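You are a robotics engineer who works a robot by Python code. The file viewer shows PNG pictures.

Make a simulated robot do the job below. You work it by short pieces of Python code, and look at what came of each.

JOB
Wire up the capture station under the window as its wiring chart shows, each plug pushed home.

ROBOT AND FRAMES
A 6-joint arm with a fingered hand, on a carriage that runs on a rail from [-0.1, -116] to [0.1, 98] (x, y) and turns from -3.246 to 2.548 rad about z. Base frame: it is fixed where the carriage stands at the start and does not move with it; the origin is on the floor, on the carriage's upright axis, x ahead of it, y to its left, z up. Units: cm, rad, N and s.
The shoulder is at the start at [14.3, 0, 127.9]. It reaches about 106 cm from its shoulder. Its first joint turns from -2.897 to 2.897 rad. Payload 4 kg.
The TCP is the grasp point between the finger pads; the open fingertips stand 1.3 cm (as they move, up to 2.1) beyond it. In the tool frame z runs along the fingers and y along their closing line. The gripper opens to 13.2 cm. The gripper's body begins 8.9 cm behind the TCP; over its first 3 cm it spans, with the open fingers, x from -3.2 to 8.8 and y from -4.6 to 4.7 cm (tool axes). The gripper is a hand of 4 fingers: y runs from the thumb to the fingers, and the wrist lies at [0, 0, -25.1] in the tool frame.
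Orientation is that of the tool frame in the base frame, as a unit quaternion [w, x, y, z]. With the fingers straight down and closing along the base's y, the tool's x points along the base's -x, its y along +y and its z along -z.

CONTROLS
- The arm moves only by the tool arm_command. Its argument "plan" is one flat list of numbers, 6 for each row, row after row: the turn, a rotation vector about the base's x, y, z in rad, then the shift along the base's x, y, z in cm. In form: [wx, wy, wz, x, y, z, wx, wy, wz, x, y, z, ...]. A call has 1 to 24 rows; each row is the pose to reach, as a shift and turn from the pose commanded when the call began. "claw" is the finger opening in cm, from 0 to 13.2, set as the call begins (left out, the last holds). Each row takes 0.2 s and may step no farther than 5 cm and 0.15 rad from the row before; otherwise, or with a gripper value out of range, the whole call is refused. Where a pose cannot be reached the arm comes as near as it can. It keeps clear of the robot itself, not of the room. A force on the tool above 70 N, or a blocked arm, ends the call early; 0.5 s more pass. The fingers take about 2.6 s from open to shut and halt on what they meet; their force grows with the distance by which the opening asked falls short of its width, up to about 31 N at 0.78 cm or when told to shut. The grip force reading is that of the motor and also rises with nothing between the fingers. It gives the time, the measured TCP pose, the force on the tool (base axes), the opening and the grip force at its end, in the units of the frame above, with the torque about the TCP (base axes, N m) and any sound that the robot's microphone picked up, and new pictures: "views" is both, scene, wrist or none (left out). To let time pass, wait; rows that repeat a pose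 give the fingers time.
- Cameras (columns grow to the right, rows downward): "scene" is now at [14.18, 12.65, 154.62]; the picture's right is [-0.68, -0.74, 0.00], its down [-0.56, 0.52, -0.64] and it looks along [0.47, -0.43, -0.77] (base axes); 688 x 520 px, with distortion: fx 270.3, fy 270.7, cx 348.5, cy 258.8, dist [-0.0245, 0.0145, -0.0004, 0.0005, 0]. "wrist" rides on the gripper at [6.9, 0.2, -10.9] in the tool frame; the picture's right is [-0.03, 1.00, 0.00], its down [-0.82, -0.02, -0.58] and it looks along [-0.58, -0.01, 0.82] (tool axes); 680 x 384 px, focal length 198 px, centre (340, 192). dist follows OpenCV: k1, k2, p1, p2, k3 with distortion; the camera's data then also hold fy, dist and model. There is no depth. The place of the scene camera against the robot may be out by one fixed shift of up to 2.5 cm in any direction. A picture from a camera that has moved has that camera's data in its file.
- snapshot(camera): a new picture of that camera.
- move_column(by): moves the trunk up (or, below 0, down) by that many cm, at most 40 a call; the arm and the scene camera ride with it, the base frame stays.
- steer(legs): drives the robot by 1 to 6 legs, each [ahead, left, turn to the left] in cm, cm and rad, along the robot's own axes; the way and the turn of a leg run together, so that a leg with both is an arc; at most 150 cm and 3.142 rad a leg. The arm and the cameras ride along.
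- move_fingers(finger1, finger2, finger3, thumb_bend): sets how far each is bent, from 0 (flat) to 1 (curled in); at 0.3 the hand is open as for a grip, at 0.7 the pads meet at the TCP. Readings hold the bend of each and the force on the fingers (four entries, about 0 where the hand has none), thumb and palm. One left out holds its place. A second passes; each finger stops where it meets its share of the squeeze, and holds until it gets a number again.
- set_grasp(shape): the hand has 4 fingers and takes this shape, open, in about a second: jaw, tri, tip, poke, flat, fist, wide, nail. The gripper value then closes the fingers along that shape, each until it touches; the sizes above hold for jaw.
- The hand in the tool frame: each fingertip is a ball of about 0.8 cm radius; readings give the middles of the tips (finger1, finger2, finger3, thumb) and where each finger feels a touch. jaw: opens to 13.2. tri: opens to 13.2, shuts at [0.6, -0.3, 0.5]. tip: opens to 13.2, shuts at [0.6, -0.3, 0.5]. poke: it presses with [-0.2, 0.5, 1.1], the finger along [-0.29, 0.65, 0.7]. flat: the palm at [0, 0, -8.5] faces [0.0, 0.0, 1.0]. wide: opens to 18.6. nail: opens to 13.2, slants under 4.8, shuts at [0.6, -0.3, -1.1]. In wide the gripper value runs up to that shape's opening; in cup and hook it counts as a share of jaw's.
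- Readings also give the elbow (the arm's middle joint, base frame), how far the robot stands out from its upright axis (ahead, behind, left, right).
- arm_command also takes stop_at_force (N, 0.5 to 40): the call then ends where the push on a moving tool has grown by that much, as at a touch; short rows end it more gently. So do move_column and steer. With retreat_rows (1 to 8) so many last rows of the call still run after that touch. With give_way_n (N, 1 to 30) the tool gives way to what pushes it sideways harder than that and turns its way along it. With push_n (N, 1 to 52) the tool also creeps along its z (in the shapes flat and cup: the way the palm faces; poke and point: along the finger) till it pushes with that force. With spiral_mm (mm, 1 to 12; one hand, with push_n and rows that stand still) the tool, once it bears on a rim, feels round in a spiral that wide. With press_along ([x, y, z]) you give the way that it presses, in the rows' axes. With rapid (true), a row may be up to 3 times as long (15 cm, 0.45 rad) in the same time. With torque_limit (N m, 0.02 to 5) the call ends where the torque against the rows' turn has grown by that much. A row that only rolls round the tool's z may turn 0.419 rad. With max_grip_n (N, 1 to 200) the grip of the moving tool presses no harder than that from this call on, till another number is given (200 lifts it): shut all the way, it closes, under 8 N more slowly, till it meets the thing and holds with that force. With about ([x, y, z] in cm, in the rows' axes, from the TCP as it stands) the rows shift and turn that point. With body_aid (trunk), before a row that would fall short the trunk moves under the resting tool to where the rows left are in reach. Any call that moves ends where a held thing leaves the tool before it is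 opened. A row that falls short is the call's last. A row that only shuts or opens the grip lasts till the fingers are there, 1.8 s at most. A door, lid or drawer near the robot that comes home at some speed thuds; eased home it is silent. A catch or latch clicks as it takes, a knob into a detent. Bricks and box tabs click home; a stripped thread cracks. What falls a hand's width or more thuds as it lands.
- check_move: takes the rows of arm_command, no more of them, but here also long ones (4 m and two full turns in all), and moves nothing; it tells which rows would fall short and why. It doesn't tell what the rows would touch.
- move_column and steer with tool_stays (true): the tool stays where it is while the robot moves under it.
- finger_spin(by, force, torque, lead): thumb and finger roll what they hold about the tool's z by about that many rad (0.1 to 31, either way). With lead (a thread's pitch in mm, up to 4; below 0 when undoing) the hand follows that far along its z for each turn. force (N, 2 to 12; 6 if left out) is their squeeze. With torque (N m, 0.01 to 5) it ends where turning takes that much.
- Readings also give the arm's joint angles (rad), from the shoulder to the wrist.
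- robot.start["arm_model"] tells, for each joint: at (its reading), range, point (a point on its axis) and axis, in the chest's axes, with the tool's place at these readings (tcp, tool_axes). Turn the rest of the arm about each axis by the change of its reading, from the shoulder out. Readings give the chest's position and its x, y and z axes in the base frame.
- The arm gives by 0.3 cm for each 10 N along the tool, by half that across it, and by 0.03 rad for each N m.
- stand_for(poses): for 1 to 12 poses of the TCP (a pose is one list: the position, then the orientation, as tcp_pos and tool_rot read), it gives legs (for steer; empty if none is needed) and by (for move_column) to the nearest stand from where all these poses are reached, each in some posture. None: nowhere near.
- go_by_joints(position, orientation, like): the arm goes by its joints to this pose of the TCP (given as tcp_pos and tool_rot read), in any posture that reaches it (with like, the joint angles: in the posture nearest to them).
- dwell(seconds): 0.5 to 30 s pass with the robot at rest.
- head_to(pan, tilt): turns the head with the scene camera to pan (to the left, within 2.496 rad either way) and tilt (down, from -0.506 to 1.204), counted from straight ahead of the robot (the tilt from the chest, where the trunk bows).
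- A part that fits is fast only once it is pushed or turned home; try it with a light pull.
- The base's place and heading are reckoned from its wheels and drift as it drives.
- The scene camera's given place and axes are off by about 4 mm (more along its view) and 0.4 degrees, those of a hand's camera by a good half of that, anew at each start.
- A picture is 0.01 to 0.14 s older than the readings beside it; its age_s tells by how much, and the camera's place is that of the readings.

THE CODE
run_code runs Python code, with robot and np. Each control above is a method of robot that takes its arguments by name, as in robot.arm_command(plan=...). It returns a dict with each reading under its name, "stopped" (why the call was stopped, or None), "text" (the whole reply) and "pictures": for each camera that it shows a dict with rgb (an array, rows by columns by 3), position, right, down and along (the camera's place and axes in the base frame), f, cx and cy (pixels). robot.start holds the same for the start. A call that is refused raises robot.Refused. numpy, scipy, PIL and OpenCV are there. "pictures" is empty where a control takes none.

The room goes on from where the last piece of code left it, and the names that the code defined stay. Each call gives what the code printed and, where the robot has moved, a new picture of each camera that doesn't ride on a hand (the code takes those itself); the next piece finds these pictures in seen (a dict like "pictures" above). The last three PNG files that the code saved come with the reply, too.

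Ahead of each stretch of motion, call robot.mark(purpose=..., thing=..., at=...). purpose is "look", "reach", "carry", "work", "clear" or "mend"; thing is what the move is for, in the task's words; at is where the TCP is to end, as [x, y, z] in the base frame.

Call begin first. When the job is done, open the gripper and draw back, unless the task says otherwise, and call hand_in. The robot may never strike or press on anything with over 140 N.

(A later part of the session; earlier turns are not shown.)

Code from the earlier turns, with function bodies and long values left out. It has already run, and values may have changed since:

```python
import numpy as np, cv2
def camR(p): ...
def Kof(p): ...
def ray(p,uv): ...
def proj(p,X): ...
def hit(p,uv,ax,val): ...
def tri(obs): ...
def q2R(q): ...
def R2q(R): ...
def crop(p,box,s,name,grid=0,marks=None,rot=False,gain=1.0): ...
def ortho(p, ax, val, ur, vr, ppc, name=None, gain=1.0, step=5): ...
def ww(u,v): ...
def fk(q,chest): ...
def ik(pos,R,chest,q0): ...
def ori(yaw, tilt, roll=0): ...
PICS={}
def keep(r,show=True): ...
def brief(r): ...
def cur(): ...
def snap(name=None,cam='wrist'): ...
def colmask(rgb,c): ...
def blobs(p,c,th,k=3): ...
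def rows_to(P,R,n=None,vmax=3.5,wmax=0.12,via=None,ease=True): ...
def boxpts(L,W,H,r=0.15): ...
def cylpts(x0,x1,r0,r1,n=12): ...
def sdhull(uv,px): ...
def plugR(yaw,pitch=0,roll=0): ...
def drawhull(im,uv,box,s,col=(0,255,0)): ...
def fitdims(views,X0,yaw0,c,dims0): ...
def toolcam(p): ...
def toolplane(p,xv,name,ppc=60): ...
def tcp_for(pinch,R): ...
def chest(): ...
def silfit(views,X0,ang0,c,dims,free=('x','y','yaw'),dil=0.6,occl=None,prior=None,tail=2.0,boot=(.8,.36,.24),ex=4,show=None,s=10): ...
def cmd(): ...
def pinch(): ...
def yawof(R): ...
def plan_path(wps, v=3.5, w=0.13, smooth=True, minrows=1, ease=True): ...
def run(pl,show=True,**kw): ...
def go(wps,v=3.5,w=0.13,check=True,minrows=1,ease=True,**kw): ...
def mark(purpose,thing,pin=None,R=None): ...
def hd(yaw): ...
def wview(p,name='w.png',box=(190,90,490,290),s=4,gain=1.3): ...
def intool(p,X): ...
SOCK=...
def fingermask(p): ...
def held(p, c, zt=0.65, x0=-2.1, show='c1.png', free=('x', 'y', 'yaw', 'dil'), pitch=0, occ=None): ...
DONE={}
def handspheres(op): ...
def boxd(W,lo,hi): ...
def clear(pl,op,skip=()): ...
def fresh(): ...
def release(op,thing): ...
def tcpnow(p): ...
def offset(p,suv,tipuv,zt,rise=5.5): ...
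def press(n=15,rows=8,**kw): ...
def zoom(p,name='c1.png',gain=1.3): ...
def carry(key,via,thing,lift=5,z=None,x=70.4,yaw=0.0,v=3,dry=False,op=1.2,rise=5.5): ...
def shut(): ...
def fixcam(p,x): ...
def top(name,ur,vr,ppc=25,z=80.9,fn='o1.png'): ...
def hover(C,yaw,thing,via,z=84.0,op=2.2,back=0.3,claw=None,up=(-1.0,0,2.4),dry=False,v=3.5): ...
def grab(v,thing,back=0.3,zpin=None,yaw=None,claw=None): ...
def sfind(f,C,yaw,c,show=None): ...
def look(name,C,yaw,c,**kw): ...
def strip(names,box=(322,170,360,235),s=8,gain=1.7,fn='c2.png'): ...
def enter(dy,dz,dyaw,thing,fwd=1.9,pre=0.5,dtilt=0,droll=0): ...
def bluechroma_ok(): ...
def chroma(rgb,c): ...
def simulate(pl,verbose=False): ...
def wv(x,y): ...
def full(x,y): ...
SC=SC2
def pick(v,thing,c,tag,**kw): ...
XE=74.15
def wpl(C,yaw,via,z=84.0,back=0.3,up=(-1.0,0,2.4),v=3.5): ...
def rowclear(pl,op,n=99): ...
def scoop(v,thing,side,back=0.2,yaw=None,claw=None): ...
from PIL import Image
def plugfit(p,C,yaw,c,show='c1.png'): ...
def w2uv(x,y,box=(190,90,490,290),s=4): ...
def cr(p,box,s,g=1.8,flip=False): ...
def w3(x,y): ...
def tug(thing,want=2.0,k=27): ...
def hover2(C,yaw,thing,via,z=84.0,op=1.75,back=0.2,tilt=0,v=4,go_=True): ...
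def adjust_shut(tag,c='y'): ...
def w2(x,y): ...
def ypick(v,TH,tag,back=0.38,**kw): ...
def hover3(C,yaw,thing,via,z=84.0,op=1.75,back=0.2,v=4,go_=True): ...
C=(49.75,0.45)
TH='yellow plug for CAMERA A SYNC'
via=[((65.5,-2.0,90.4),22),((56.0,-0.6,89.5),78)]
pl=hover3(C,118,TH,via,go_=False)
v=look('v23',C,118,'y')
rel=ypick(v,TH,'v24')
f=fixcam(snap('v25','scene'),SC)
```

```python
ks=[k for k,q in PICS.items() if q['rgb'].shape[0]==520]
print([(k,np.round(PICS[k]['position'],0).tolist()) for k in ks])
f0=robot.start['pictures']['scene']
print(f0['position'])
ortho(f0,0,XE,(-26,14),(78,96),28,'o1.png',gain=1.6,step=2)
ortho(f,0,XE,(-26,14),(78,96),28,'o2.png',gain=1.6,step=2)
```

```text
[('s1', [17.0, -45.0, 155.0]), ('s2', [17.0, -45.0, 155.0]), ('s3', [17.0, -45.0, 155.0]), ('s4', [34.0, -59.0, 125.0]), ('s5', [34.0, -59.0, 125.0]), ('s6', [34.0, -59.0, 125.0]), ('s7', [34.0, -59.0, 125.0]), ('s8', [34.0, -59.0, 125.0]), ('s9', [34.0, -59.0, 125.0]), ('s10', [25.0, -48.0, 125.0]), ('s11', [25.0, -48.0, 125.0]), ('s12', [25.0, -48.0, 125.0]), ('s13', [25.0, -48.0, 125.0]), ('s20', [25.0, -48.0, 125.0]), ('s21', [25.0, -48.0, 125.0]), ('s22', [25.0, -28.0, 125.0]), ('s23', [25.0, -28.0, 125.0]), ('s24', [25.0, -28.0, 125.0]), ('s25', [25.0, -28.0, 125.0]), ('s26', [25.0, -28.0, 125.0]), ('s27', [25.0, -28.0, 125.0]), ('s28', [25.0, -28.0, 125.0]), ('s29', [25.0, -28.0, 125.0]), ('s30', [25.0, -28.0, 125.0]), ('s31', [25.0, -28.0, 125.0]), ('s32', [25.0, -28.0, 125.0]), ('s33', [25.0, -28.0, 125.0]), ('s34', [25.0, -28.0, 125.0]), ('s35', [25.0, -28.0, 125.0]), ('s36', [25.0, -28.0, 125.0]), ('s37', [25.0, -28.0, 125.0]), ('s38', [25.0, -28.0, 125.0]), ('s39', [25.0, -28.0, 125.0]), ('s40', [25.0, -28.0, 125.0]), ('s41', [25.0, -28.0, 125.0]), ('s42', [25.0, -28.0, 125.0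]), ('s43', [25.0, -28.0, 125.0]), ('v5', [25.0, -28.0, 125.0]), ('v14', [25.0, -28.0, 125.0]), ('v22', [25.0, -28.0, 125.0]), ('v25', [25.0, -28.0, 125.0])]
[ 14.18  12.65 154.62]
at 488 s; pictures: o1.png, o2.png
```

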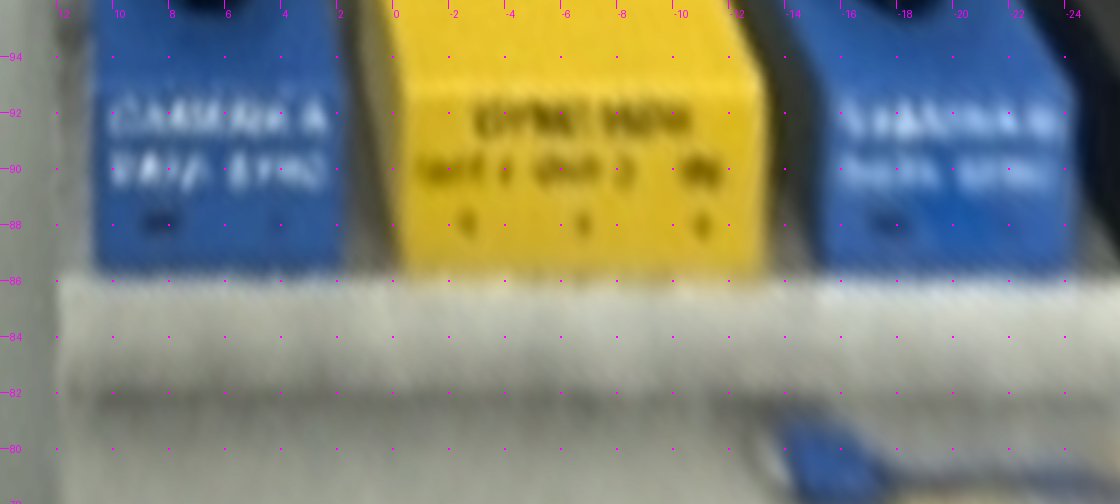

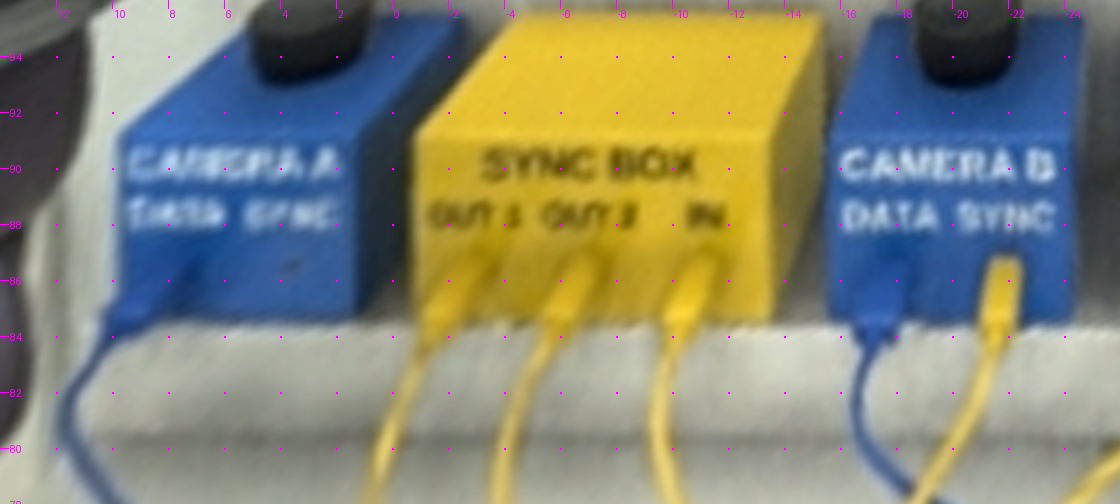

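```python
SOCK['Async']=3.55; SOCK['Adata']=7.55
rel=-1.0
P0=pinch(); y0=yawof(cmd()[1]); Rf=ori(0.0-rel,0); E=(69.9,SOCK['Async'],86.38)
wps=[(P0+[0.5,0.1,3.0],ori(y0-5,0)),((55.0,1.4,86.3),ori(72,0)),((62.0,3.1,86.8),ori(25,0)),((66.8,3.5,86.55),ori(4,0)),(E,Rf)]
pl=plan_path(wps,v=3.2); cl=clear(pl,1.0); print(len(pl)//6,cl,simulate(pl))
assert min(cl.values(),default=1)>0.1
mark('carry',TH,E,Rf)
r=go(wps,v=3.2); fresh(); p=snap('v26'); zoom(p,'c1.png',1.6); print(tcpnow(p),pinch(),yawof(cmd()[1]))
```

```text
18 {'Adata': 0.66} step 0.12 margin 0.55 minj6 0.75 q [-0.56  0.69  0.    1.39 -0.    1.06 -0.66]
t 491.7 stop None tcp [68.22, 3.75, 87.15] F [0.3, -0.2, -0.4] T [-0.05, 0.01, 0.0] w 0.02 gf 30.9 q [-0.562, 0.691, 0.0, 1.395, -0.003, 1.052, -0.658]
    {'touch': [None, [-1.84, 0.68, 0.54], [-1.87, -0.5, 0.39], None], "joints allow a turn about the tool's z of": [3.665, -2.269]}
[68.13311792  3.75943118 87.14388624] [69.96513707  3.79605137 86.55121027] 1.1458819781310634
at 492 s; pictures: scene, c1.png
```

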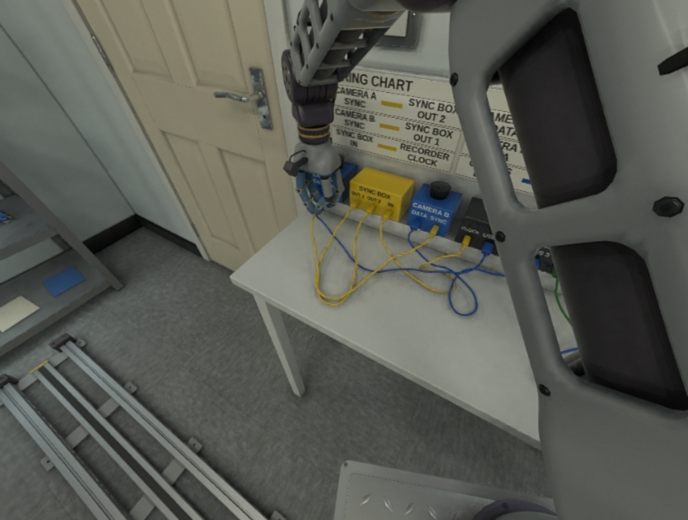

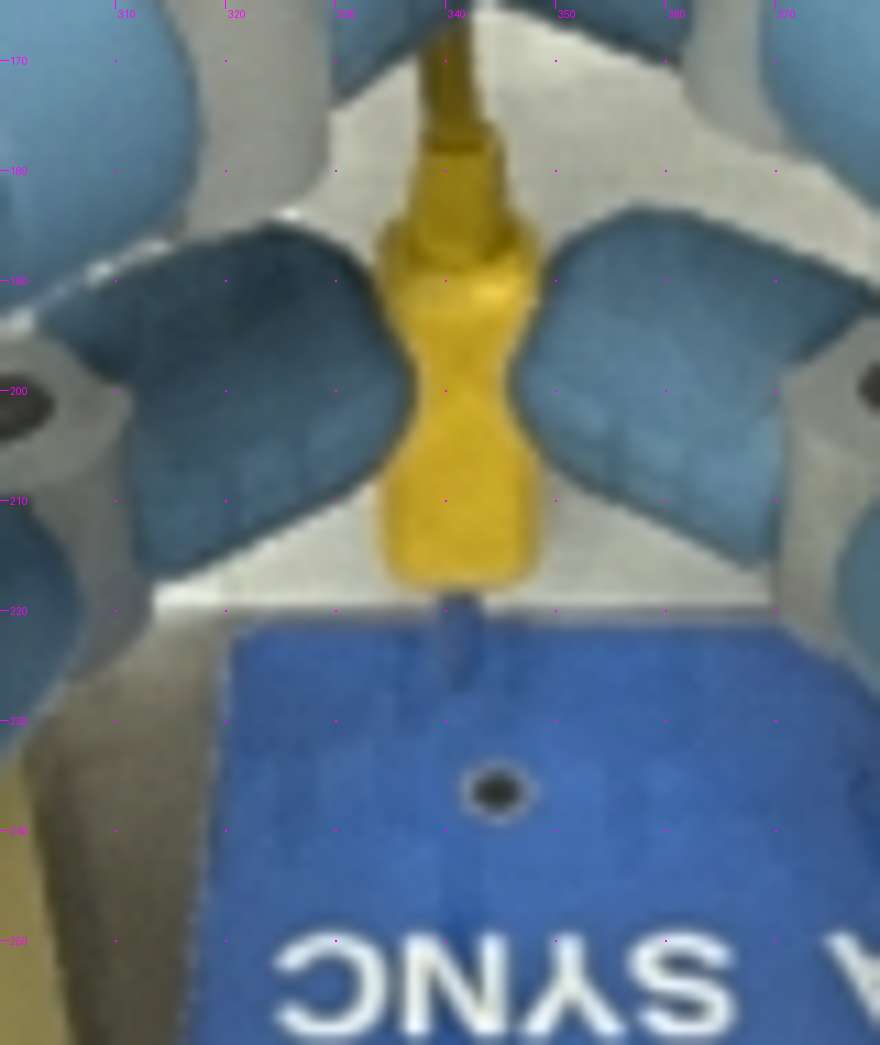

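```python
dy,dzv,dzk=offset(p,(344.7,236.4),(341.3,227.4),0.59,rise=5.35)
zp=p['position'][2]-10.92-0.62
a=hit(p,(341.0,177),2,zp); b=hit(p,(341.3,227.4),2,zp); print('plug heading',np.degrees(np.arctan2(*(b-a)[[1,0]])))
```

```text
socket [74.15  4.17 86.31] tip [72.84  3.88 86.52] dy 0.29 dz vis -0.21 dz kin -0.26
plug heading 0.1599424022444863
at 492 s; pictures: none, as the robot has not moved
```

```python
SOCK['Async']=4.17; SOCK['Adata']=8.2
r=enter(dy+0.01, -0.25, 0, TH, fwd=1.95, pre=0.6)
fresh(); p=snap('v27'); zoom(p,'c1.png',1.7); print(tcpnow(p))
```

```text
enter: tcp [69.47, 3.93, 86.71] F [-2.9, 0.7, -0.6] stop True None
[69.4031721   3.93637489 86.69388634]
at 494 s; pictures: scene, c1.png
```

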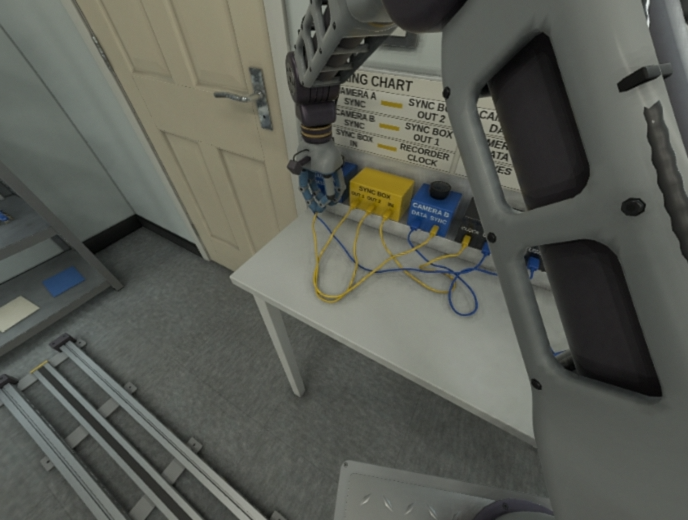

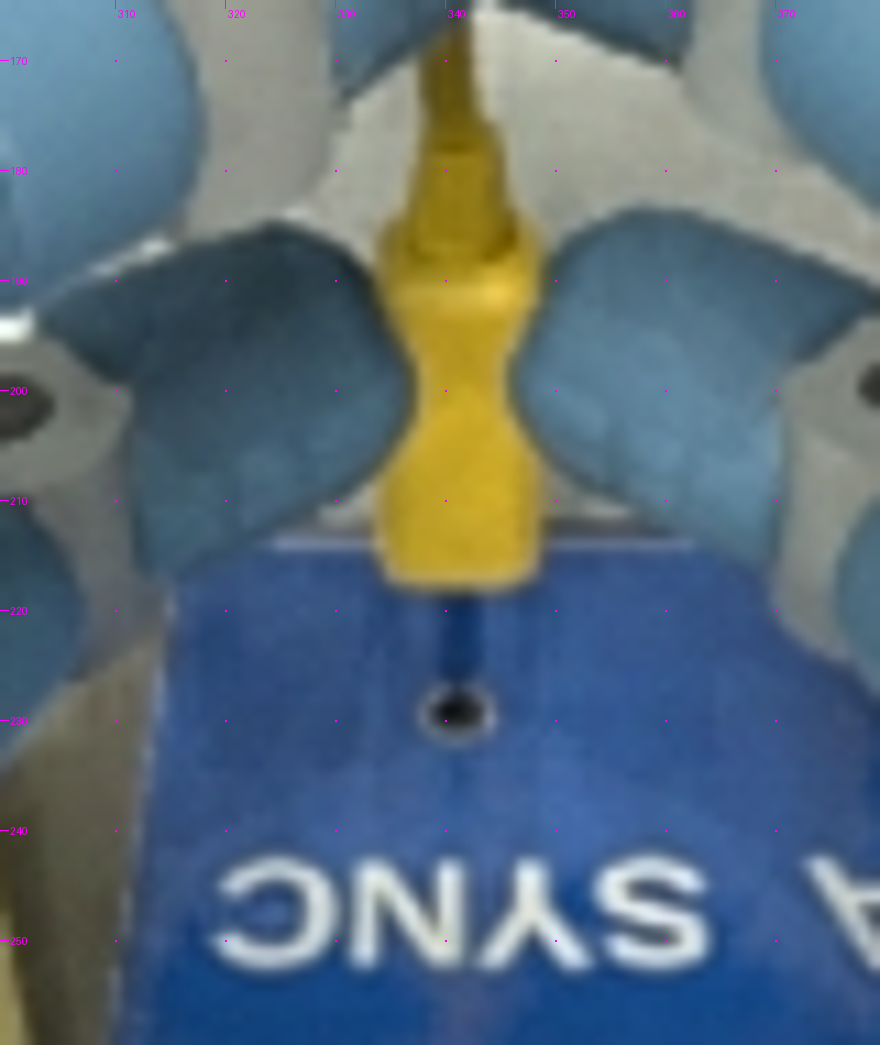

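```python
S=hit(p,(341.1,229.2),0,XE); T=hit(p,(341.3,226.3),0,XE); d=S-T; print(d)
r=enter(d[1], min(d[2],0.28), 0, TH, fwd=0.5, pre=-0.2)
fresh(); p=snap('v28'); zoom(p,'c1.png',1.7); print(tcpnow(p))
```

```text
[ 0.         -0.01821125  0.3244763 ]
enter: tcp [69.81, 3.96, 87.02] F [-2.2, 2.3, 0.0] stop False None
[69.8381721   3.88137489 87.01388634]
at 495 s; pictures: scene, c1.png
```

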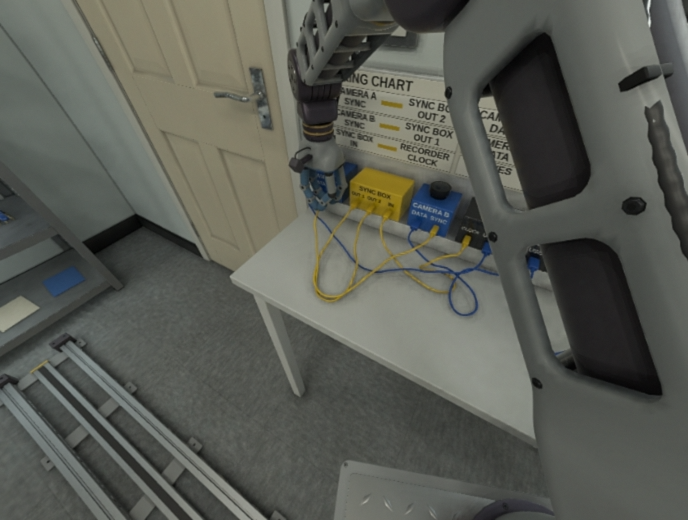

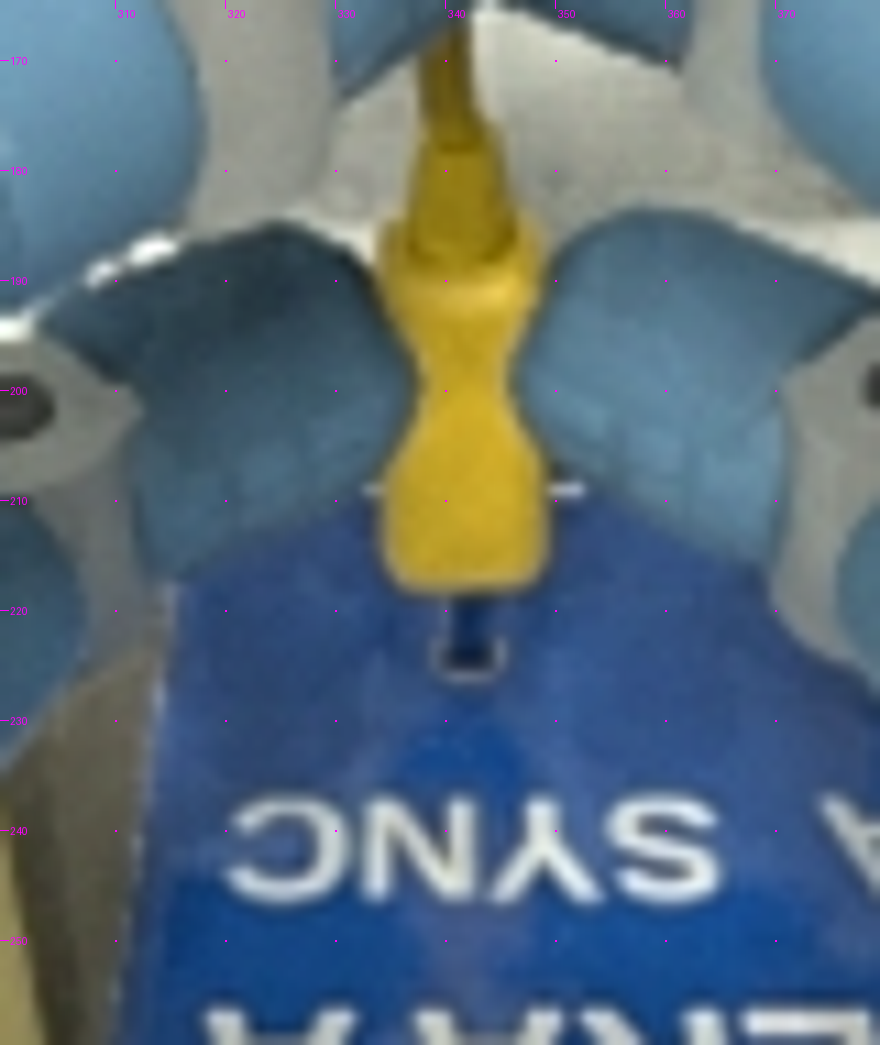

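```python
r=press(n=17,rows=18)
fresh(); p=snap('v29'); zoom(p,'c1.png',1.7); print(tcpnow(p))
```

```text
press: tcp [70.9, 3.91, 87.12] F [-17.4, 1.1, 2.0] stop None heard snap [0.1, 30.5, 28.5, 0.0, 0.0, 0.1]
[70.89136252  3.89113499 87.07      ]
at 499 s; pictures: scene, c1.png
```

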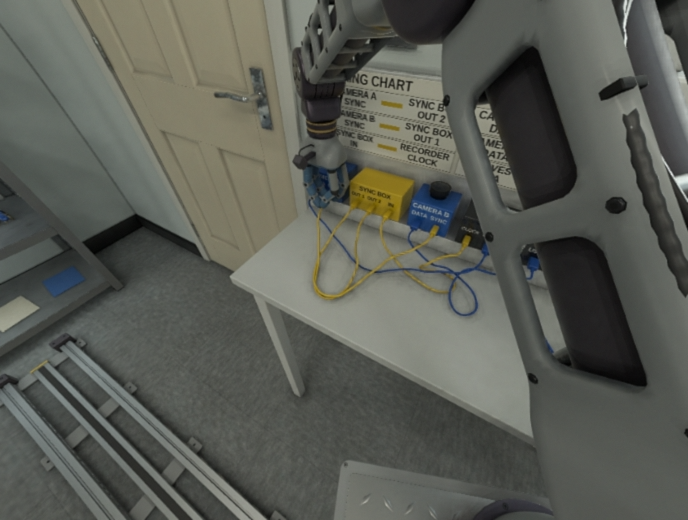

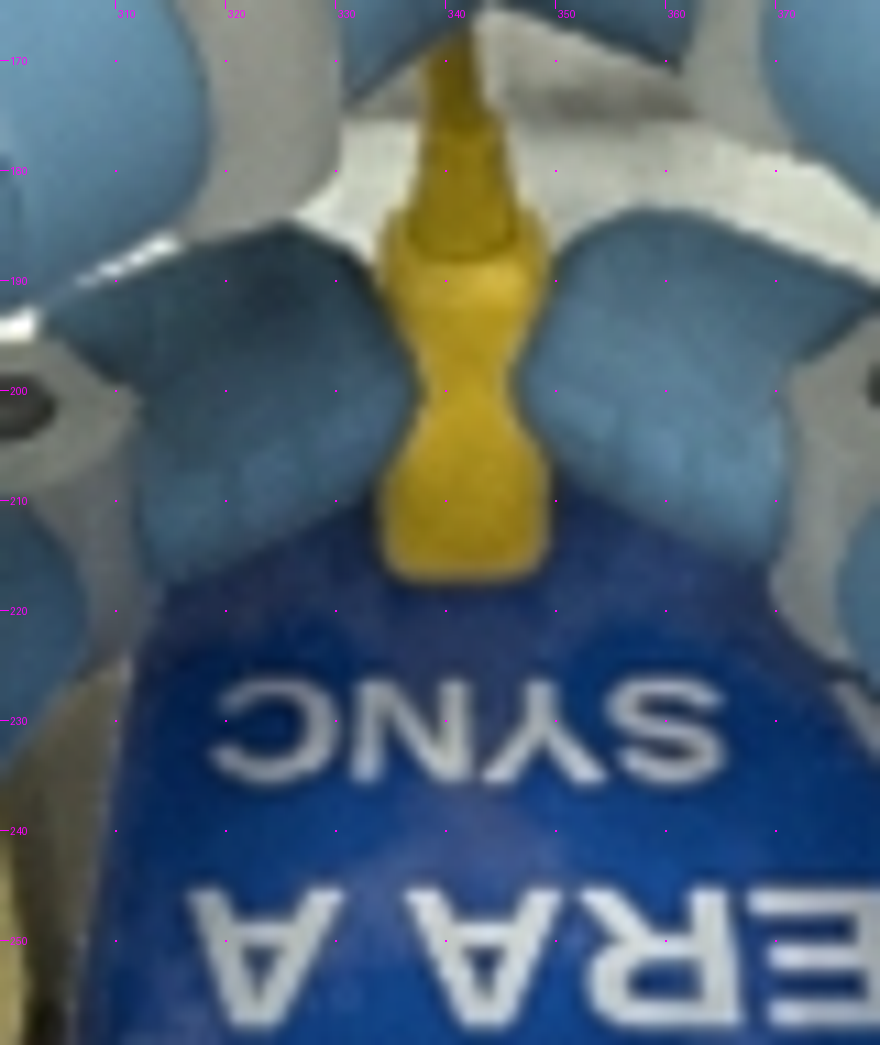

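```python
r=tug(TH,k=28); DONE['Async']=1
r=release(1.7,TH); fresh(); p=snap('v30'); zoom(p,'c1.png',1.6); print(tcpnow(p),pinch(),len(DONE))
wview(p,'w.png',(150,60,530,330),3,1.4)
```

```text
pull: tcp [70.89, 3.88, 87.05] F -3.0 [0.63, 2.35, -0.9] heard None
released 1.77 [0.2, 0.2, -0.1] None
[70.62311792  3.86943118 86.99888624] [72.45513707  3.90605137 86.40621027] 18
at 502 s; pictures: scene, c1.png, w.png
```

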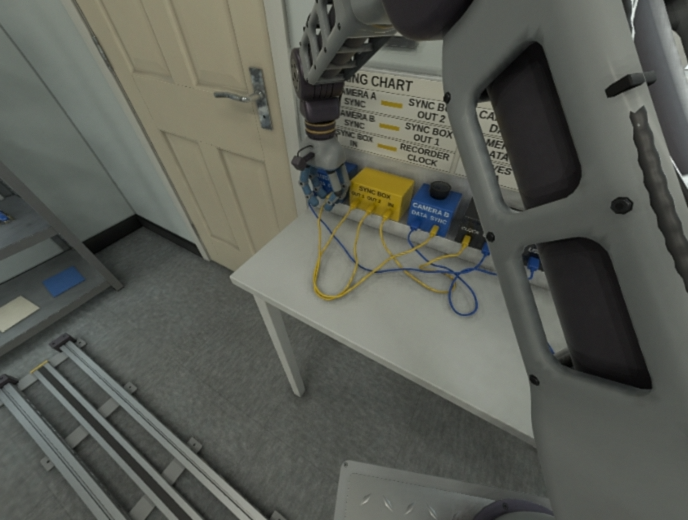

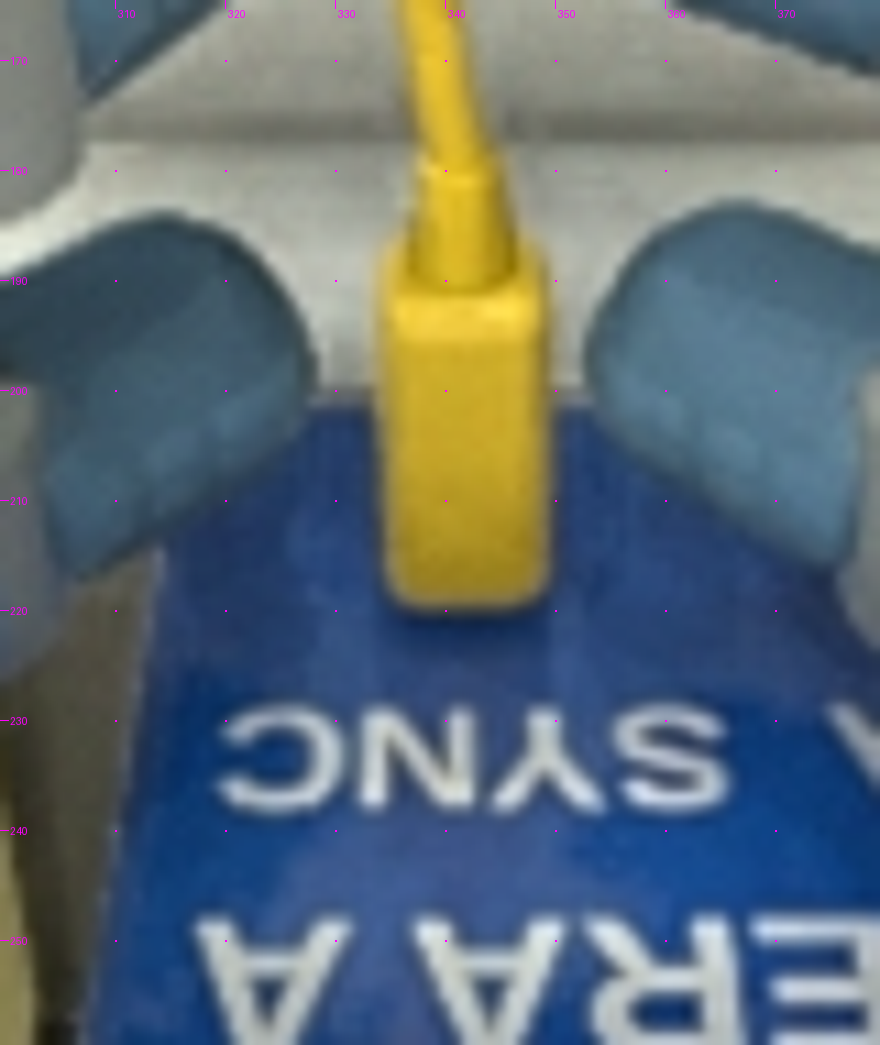

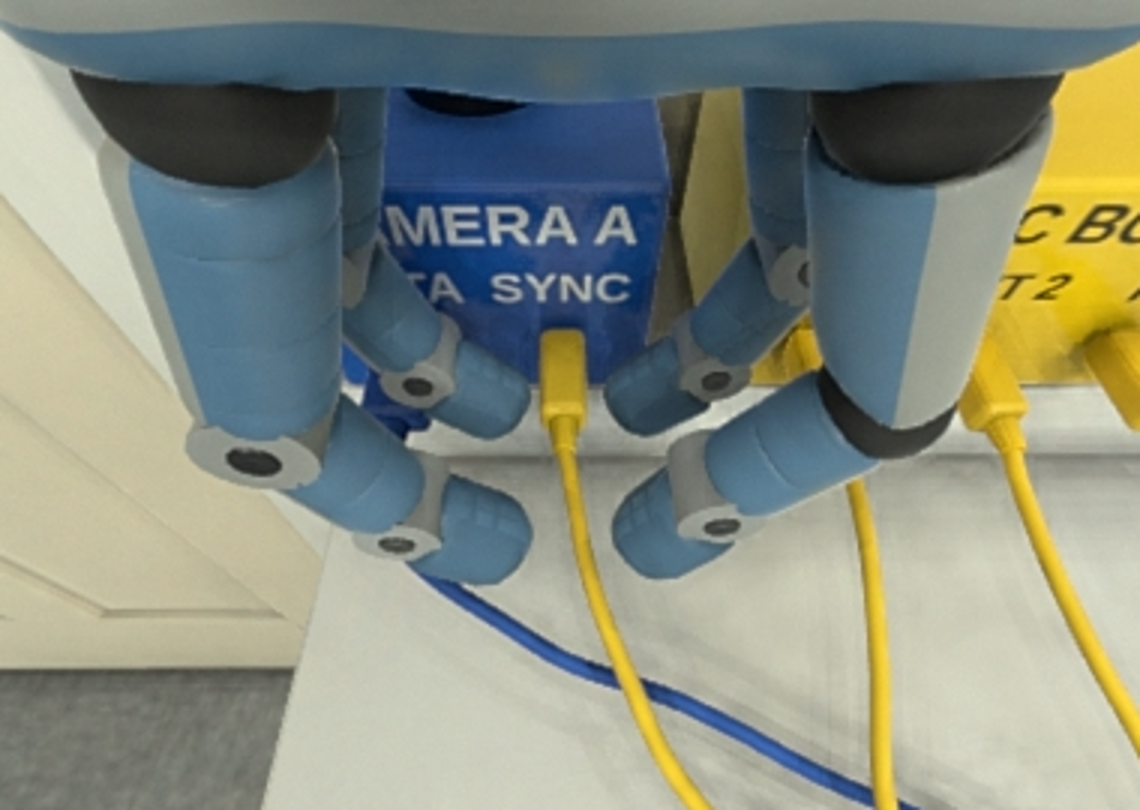

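```python
P0=pinch(); y0=yawof(cmd()[1]); RA=ori(0,15); A=(74.6,-13,97.4)
wps=[(P0+[-0.15,0.03,1.7],ori(y0,0)),(P0+[-1.1,0,4.5],ori(y0,0)),((71.4,1.5,95.3),ori(0,5)),((73.5,-6,97.2),ori(0,12)),(A,RA)]
pl=plan_path(wps,v=4); print(len(pl)//6,clear(pl,1.7),simulate(pl)); print([clear(pl[6*i:6*i+6],1.7) for i in range(len(pl)//6)])
print(np.array(pl).reshape(-1,6).round(2))
```

```text
8 {'dev': 0.73, 'Adata': 0.81, 'Async': -0.11} step 0.10 margin 0.79 minj6 0.89 q [-0.4   0.3   0.    1.77 -0.23  0.89 -0.68]
[{'dev': 0.73, 'Adata': 0.81, 'Async': -0.11}, {}, {}, {}, {'dev': 0.58}, {'dev': 0.22}, {'dev': -0.07}, {'dev': -0.21}]
[[ -0.     0.     0.    -0.22   0.02   1.72]
 [  0.    -0.01  -0.    -1.02  -0.41   5.  ]
 [  0.    -0.07  -0.02  -1.    -2.17   7.83]
 [  0.    -0.13  -0.02  -0.34  -5.12   9.32]
 [  0.    -0.18  -0.02   0.51  -8.38  10.01]
 [  0.    -0.22  -0.02   1.22 -11.74  10.38]
 [  0.    -0.24  -0.02   1.79 -15.16  10.48]
 [  0.    -0.26  -0.02   2.05 -16.87  10.51]]
at 502 s; pictures: none, as the robot has not moved
```

```python
RA=ori(0,20); A=(72.6,-13,97.2)
wps=[(P0+[-0.15,0.03,1.7],ori(y0,0)),(P0+[-1.1,0,4.5],ori(y0,0)),((71.0,1.5,95.0),ori(0,6)),((71.9,-6,96.9),ori(0,15)),(A,RA)]
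pl=plan_path(wps,v=3.5); cl=clear(pl,1.7,skip=('Async',)); print(len(pl)//6,cl,simulate(pl))
assert min(cl.values())>0.3
mark('clear','yellow plug for CAMERA A SYNC',A,RA)
r=go(wps,v=3.5); fresh(); p=snap('w1'); 
Image.fromarray(np.clip(p['rgb'][::-1,::-1]*1.3,0,255).astype(np.uint8)).resize((1700,960),Image.BICUBIC).save('w.png')
ortho(p,2,86.7,(-48,14),(66,80),28,'o1.png',gain=1.4,step=2)
```

```text
8 {'dev': 0.73, 'Adata': 0.8} step 0.12 margin 0.69 minj6 0.80 q [-0.45  0.25  0.    1.88 -0.36  0.8  -0.53]
t 503.7 stop None tcp [70.67, -13.09, 97.17] F [0.2, 0.5, 0.2] T [-0.02, -0.02, -0.01] w 1.77 gf 0.2 q [-0.454, 0.246, 0.0, 1.883, -0.353, 0.803, -0.529]
    {"joints allow a turn about the tool's z of": [3.491, -2.443]}
at 504 s; pictures: scene, w.png, o1.png
```

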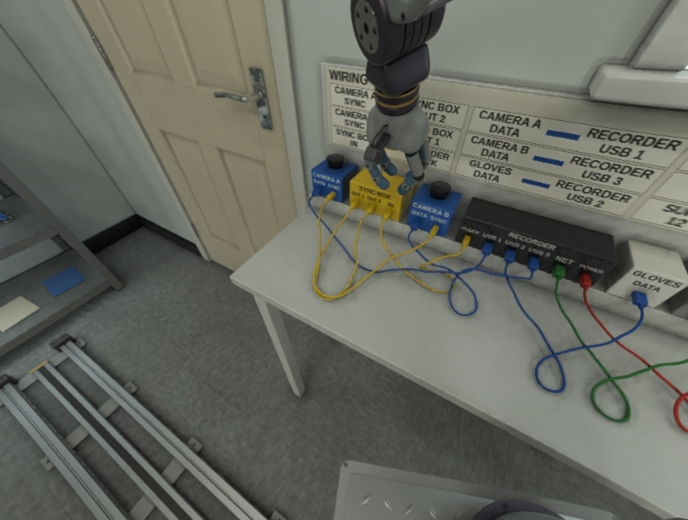

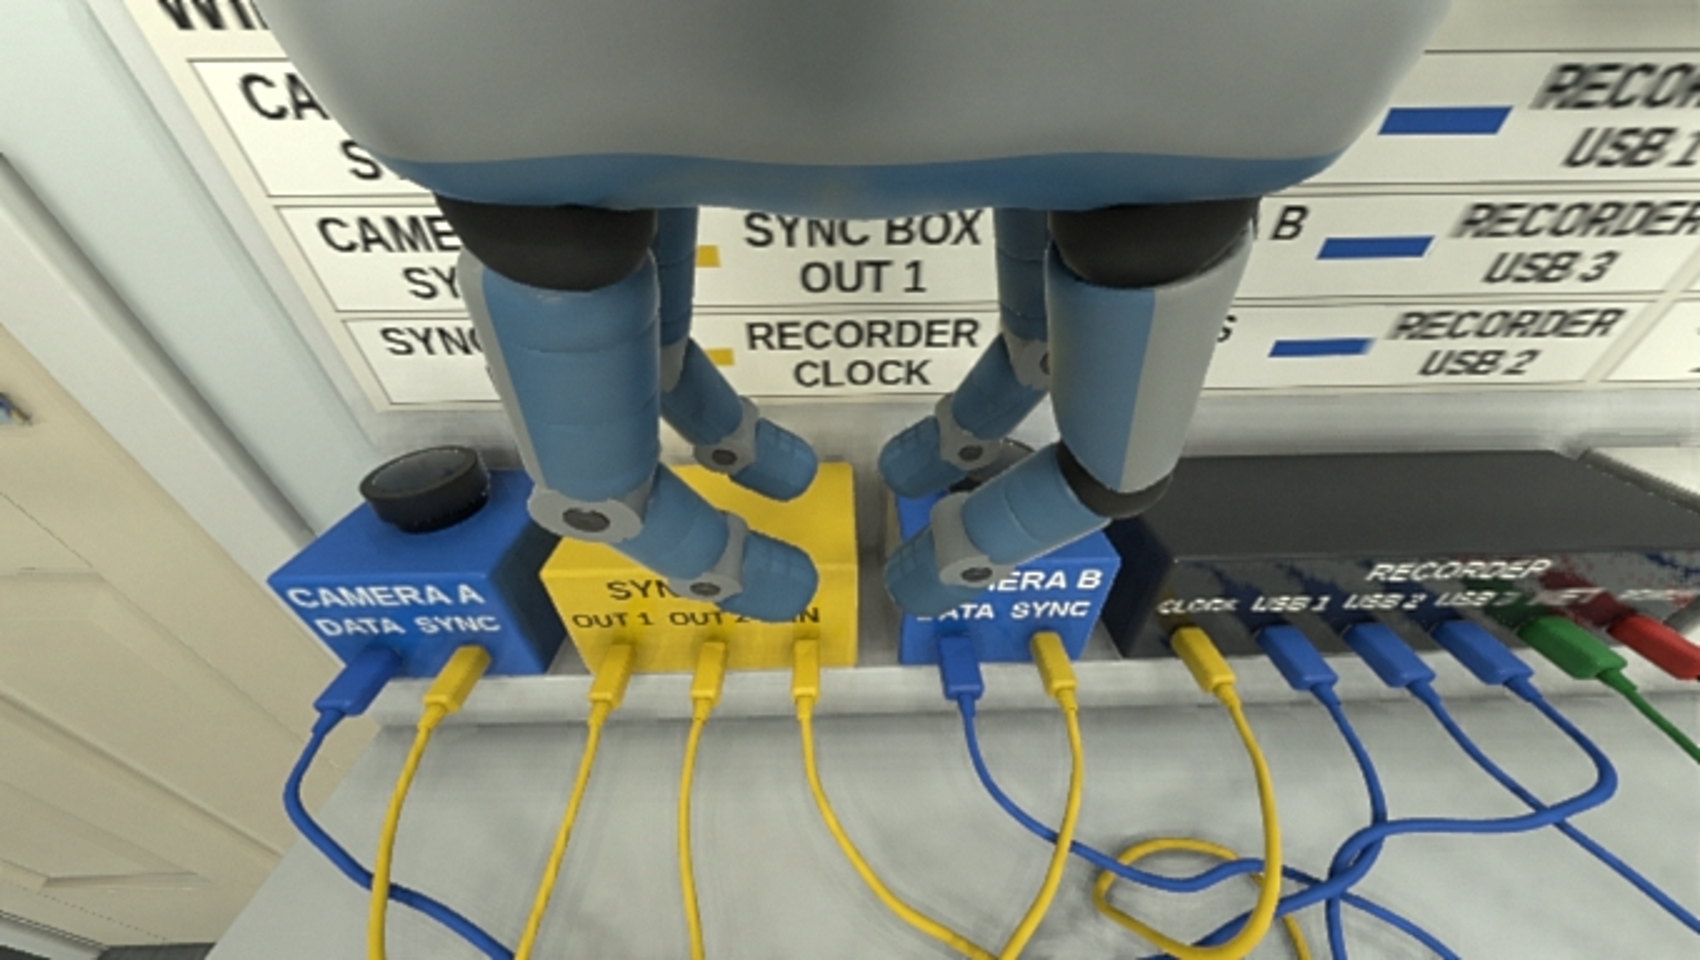

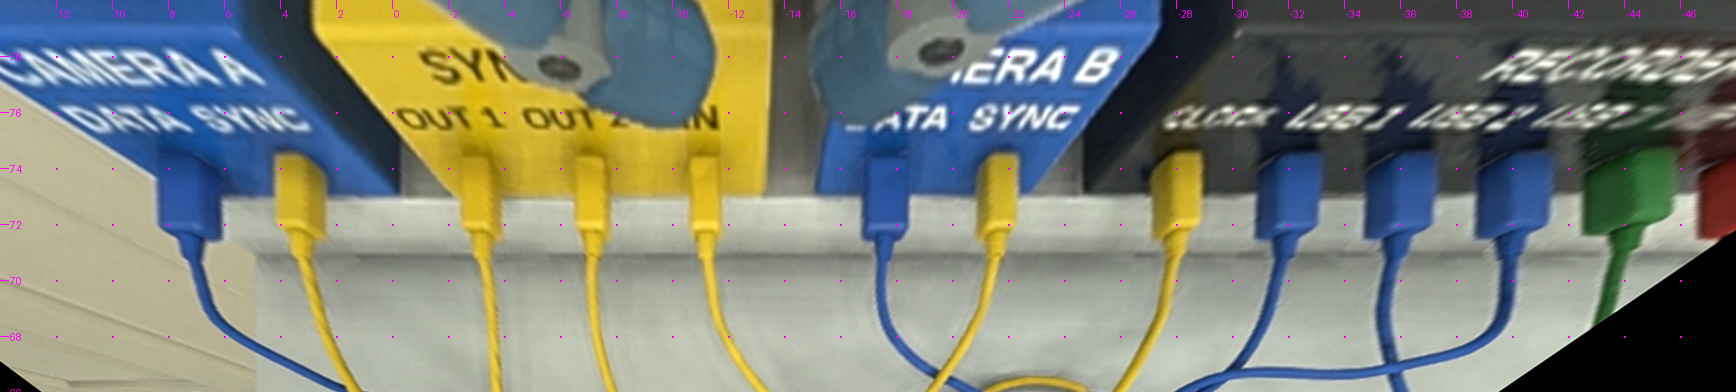

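```python
ps=[snap() for i in range(6)]
pm=dict(p); pm['rgb']=np.mean([q['rgb'].astype(float) for q in ps+[p]],0).round().astype(np.uint8); PICS['w1m']=pm
ortho(pm,2,86.7,(-14,10),(69.5,77),64,'o1.png',gain=1.5,step=1)
ortho(pm,2,86.7,(-42,-15),(69.5,77),58,'o2.png',gain=1.7,step=1)
a=Image.open('o1.png'); b=Image.open('o2.png'); im=Image.new('RGB',(max(a.width,b.width),a.height+b.height)); im.paste(a,(0,0)); im.paste(b,(0,a.height)); im.save('c1.png')
import os; os.remove('o1.png'); os.remove('o2.png')
```

```text
at 504 s; pictures: c1.png
```

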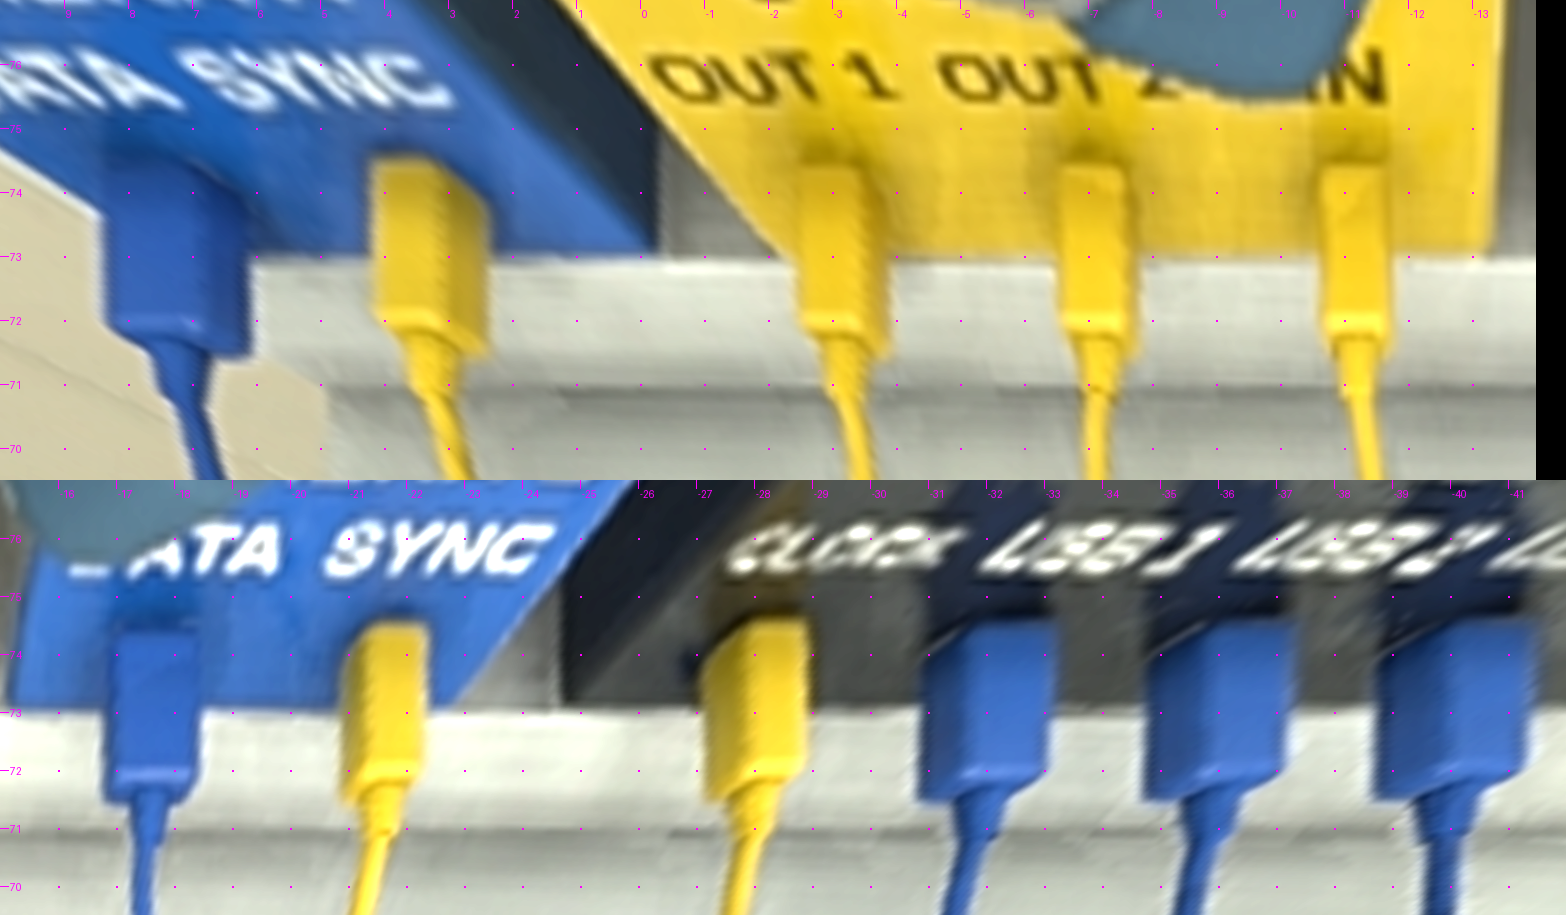

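```python
B=(71.5,-61,97.4); RB=ori(0,22)
wps=[((72.1,-37,97.4),ori(0,21)),(B,RB)]
pl=plan_path(wps,v=4.5); cl=clear(pl,13.2); print(len(pl)//6,cl,simulate(pl))
ck=robot.check_move(plan=[float(x) for x in pl]); print(ck['text'][:400])
```

```text
12 {} step 0.21 margin 0.24 minj6 0.56 q [ 0.75 -0.07  0.    2.28  0.26  0.59 -2.14]
every row is in reach
fingertips at the last pose, as now bent (base frame): [[68.2, -59.3, 96.1], [71.5, -59.2, 97.5], [71.5, -62.6, 97.4], [68.2, -62.5, 96.1]]
at 504 s; pictures: scene
```

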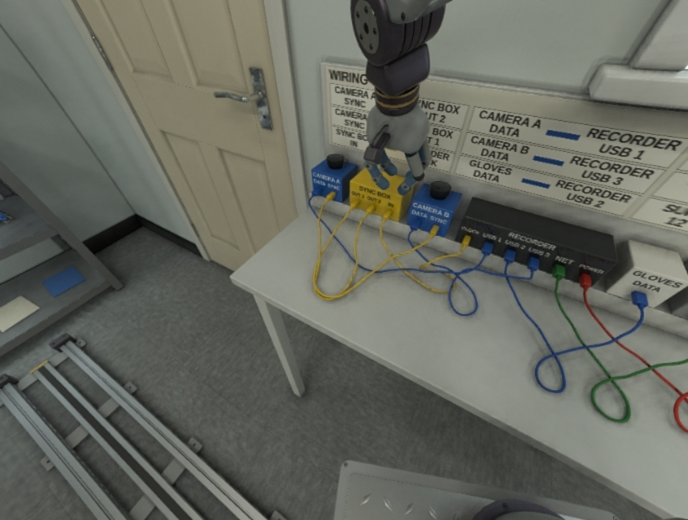

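```python
mark('look','the plugs at the recorder, gloves, disk and supply',B,RB)
r=run(pl,claw=13.2); fresh()
ps=[snap() for i in range(6)]; p=snap('w2')
pm=dict(p); pm['rgb']=np.mean([q['rgb'].astype(float) for q in ps+[p]],0).round().astype(np.uint8); PICS['w2m']=pm
Image.fromarray(np.clip(pm['rgb'][::-1,::-1]*1.3,0,255).astype(np.uint8)).resize((1700,960),Image.BICUBIC).save('w.png')
ortho(pm,2,86.7,(-61,-34),(69.5,77),58,'o1.png',gain=1.6,step=1)
ortho(pm,2,86.7,(-85,-61),(69.5,77),64,'o2.png',gain=1.6,step=1)
a=Image.open('o1.png'); b=Image.open('o2.png'); im=Image.new('RGB',(max(a.width,b.width),a.height+b.height)); im.paste(a,(0,0)); im.paste(b,(0,a.height)); im.save('c1.png')
os.remove('o1.png'); os.remove('o2.png')
```

```text
t 506.8 stop None tcp [69.7, -61.12, 97.44] F [-0.3, -0.2, 0.6] T [0.03, 0.01, 0.02] w 13.21 gf 0.1 q [0.761, -0.073, 0.0, 2.279, 0.262, 0.592, -2.159]
    {"joints allow a turn about the tool's z of": [5.061, -0.873]}
at 507 s; pictures: scene, w.png, c1.png
```

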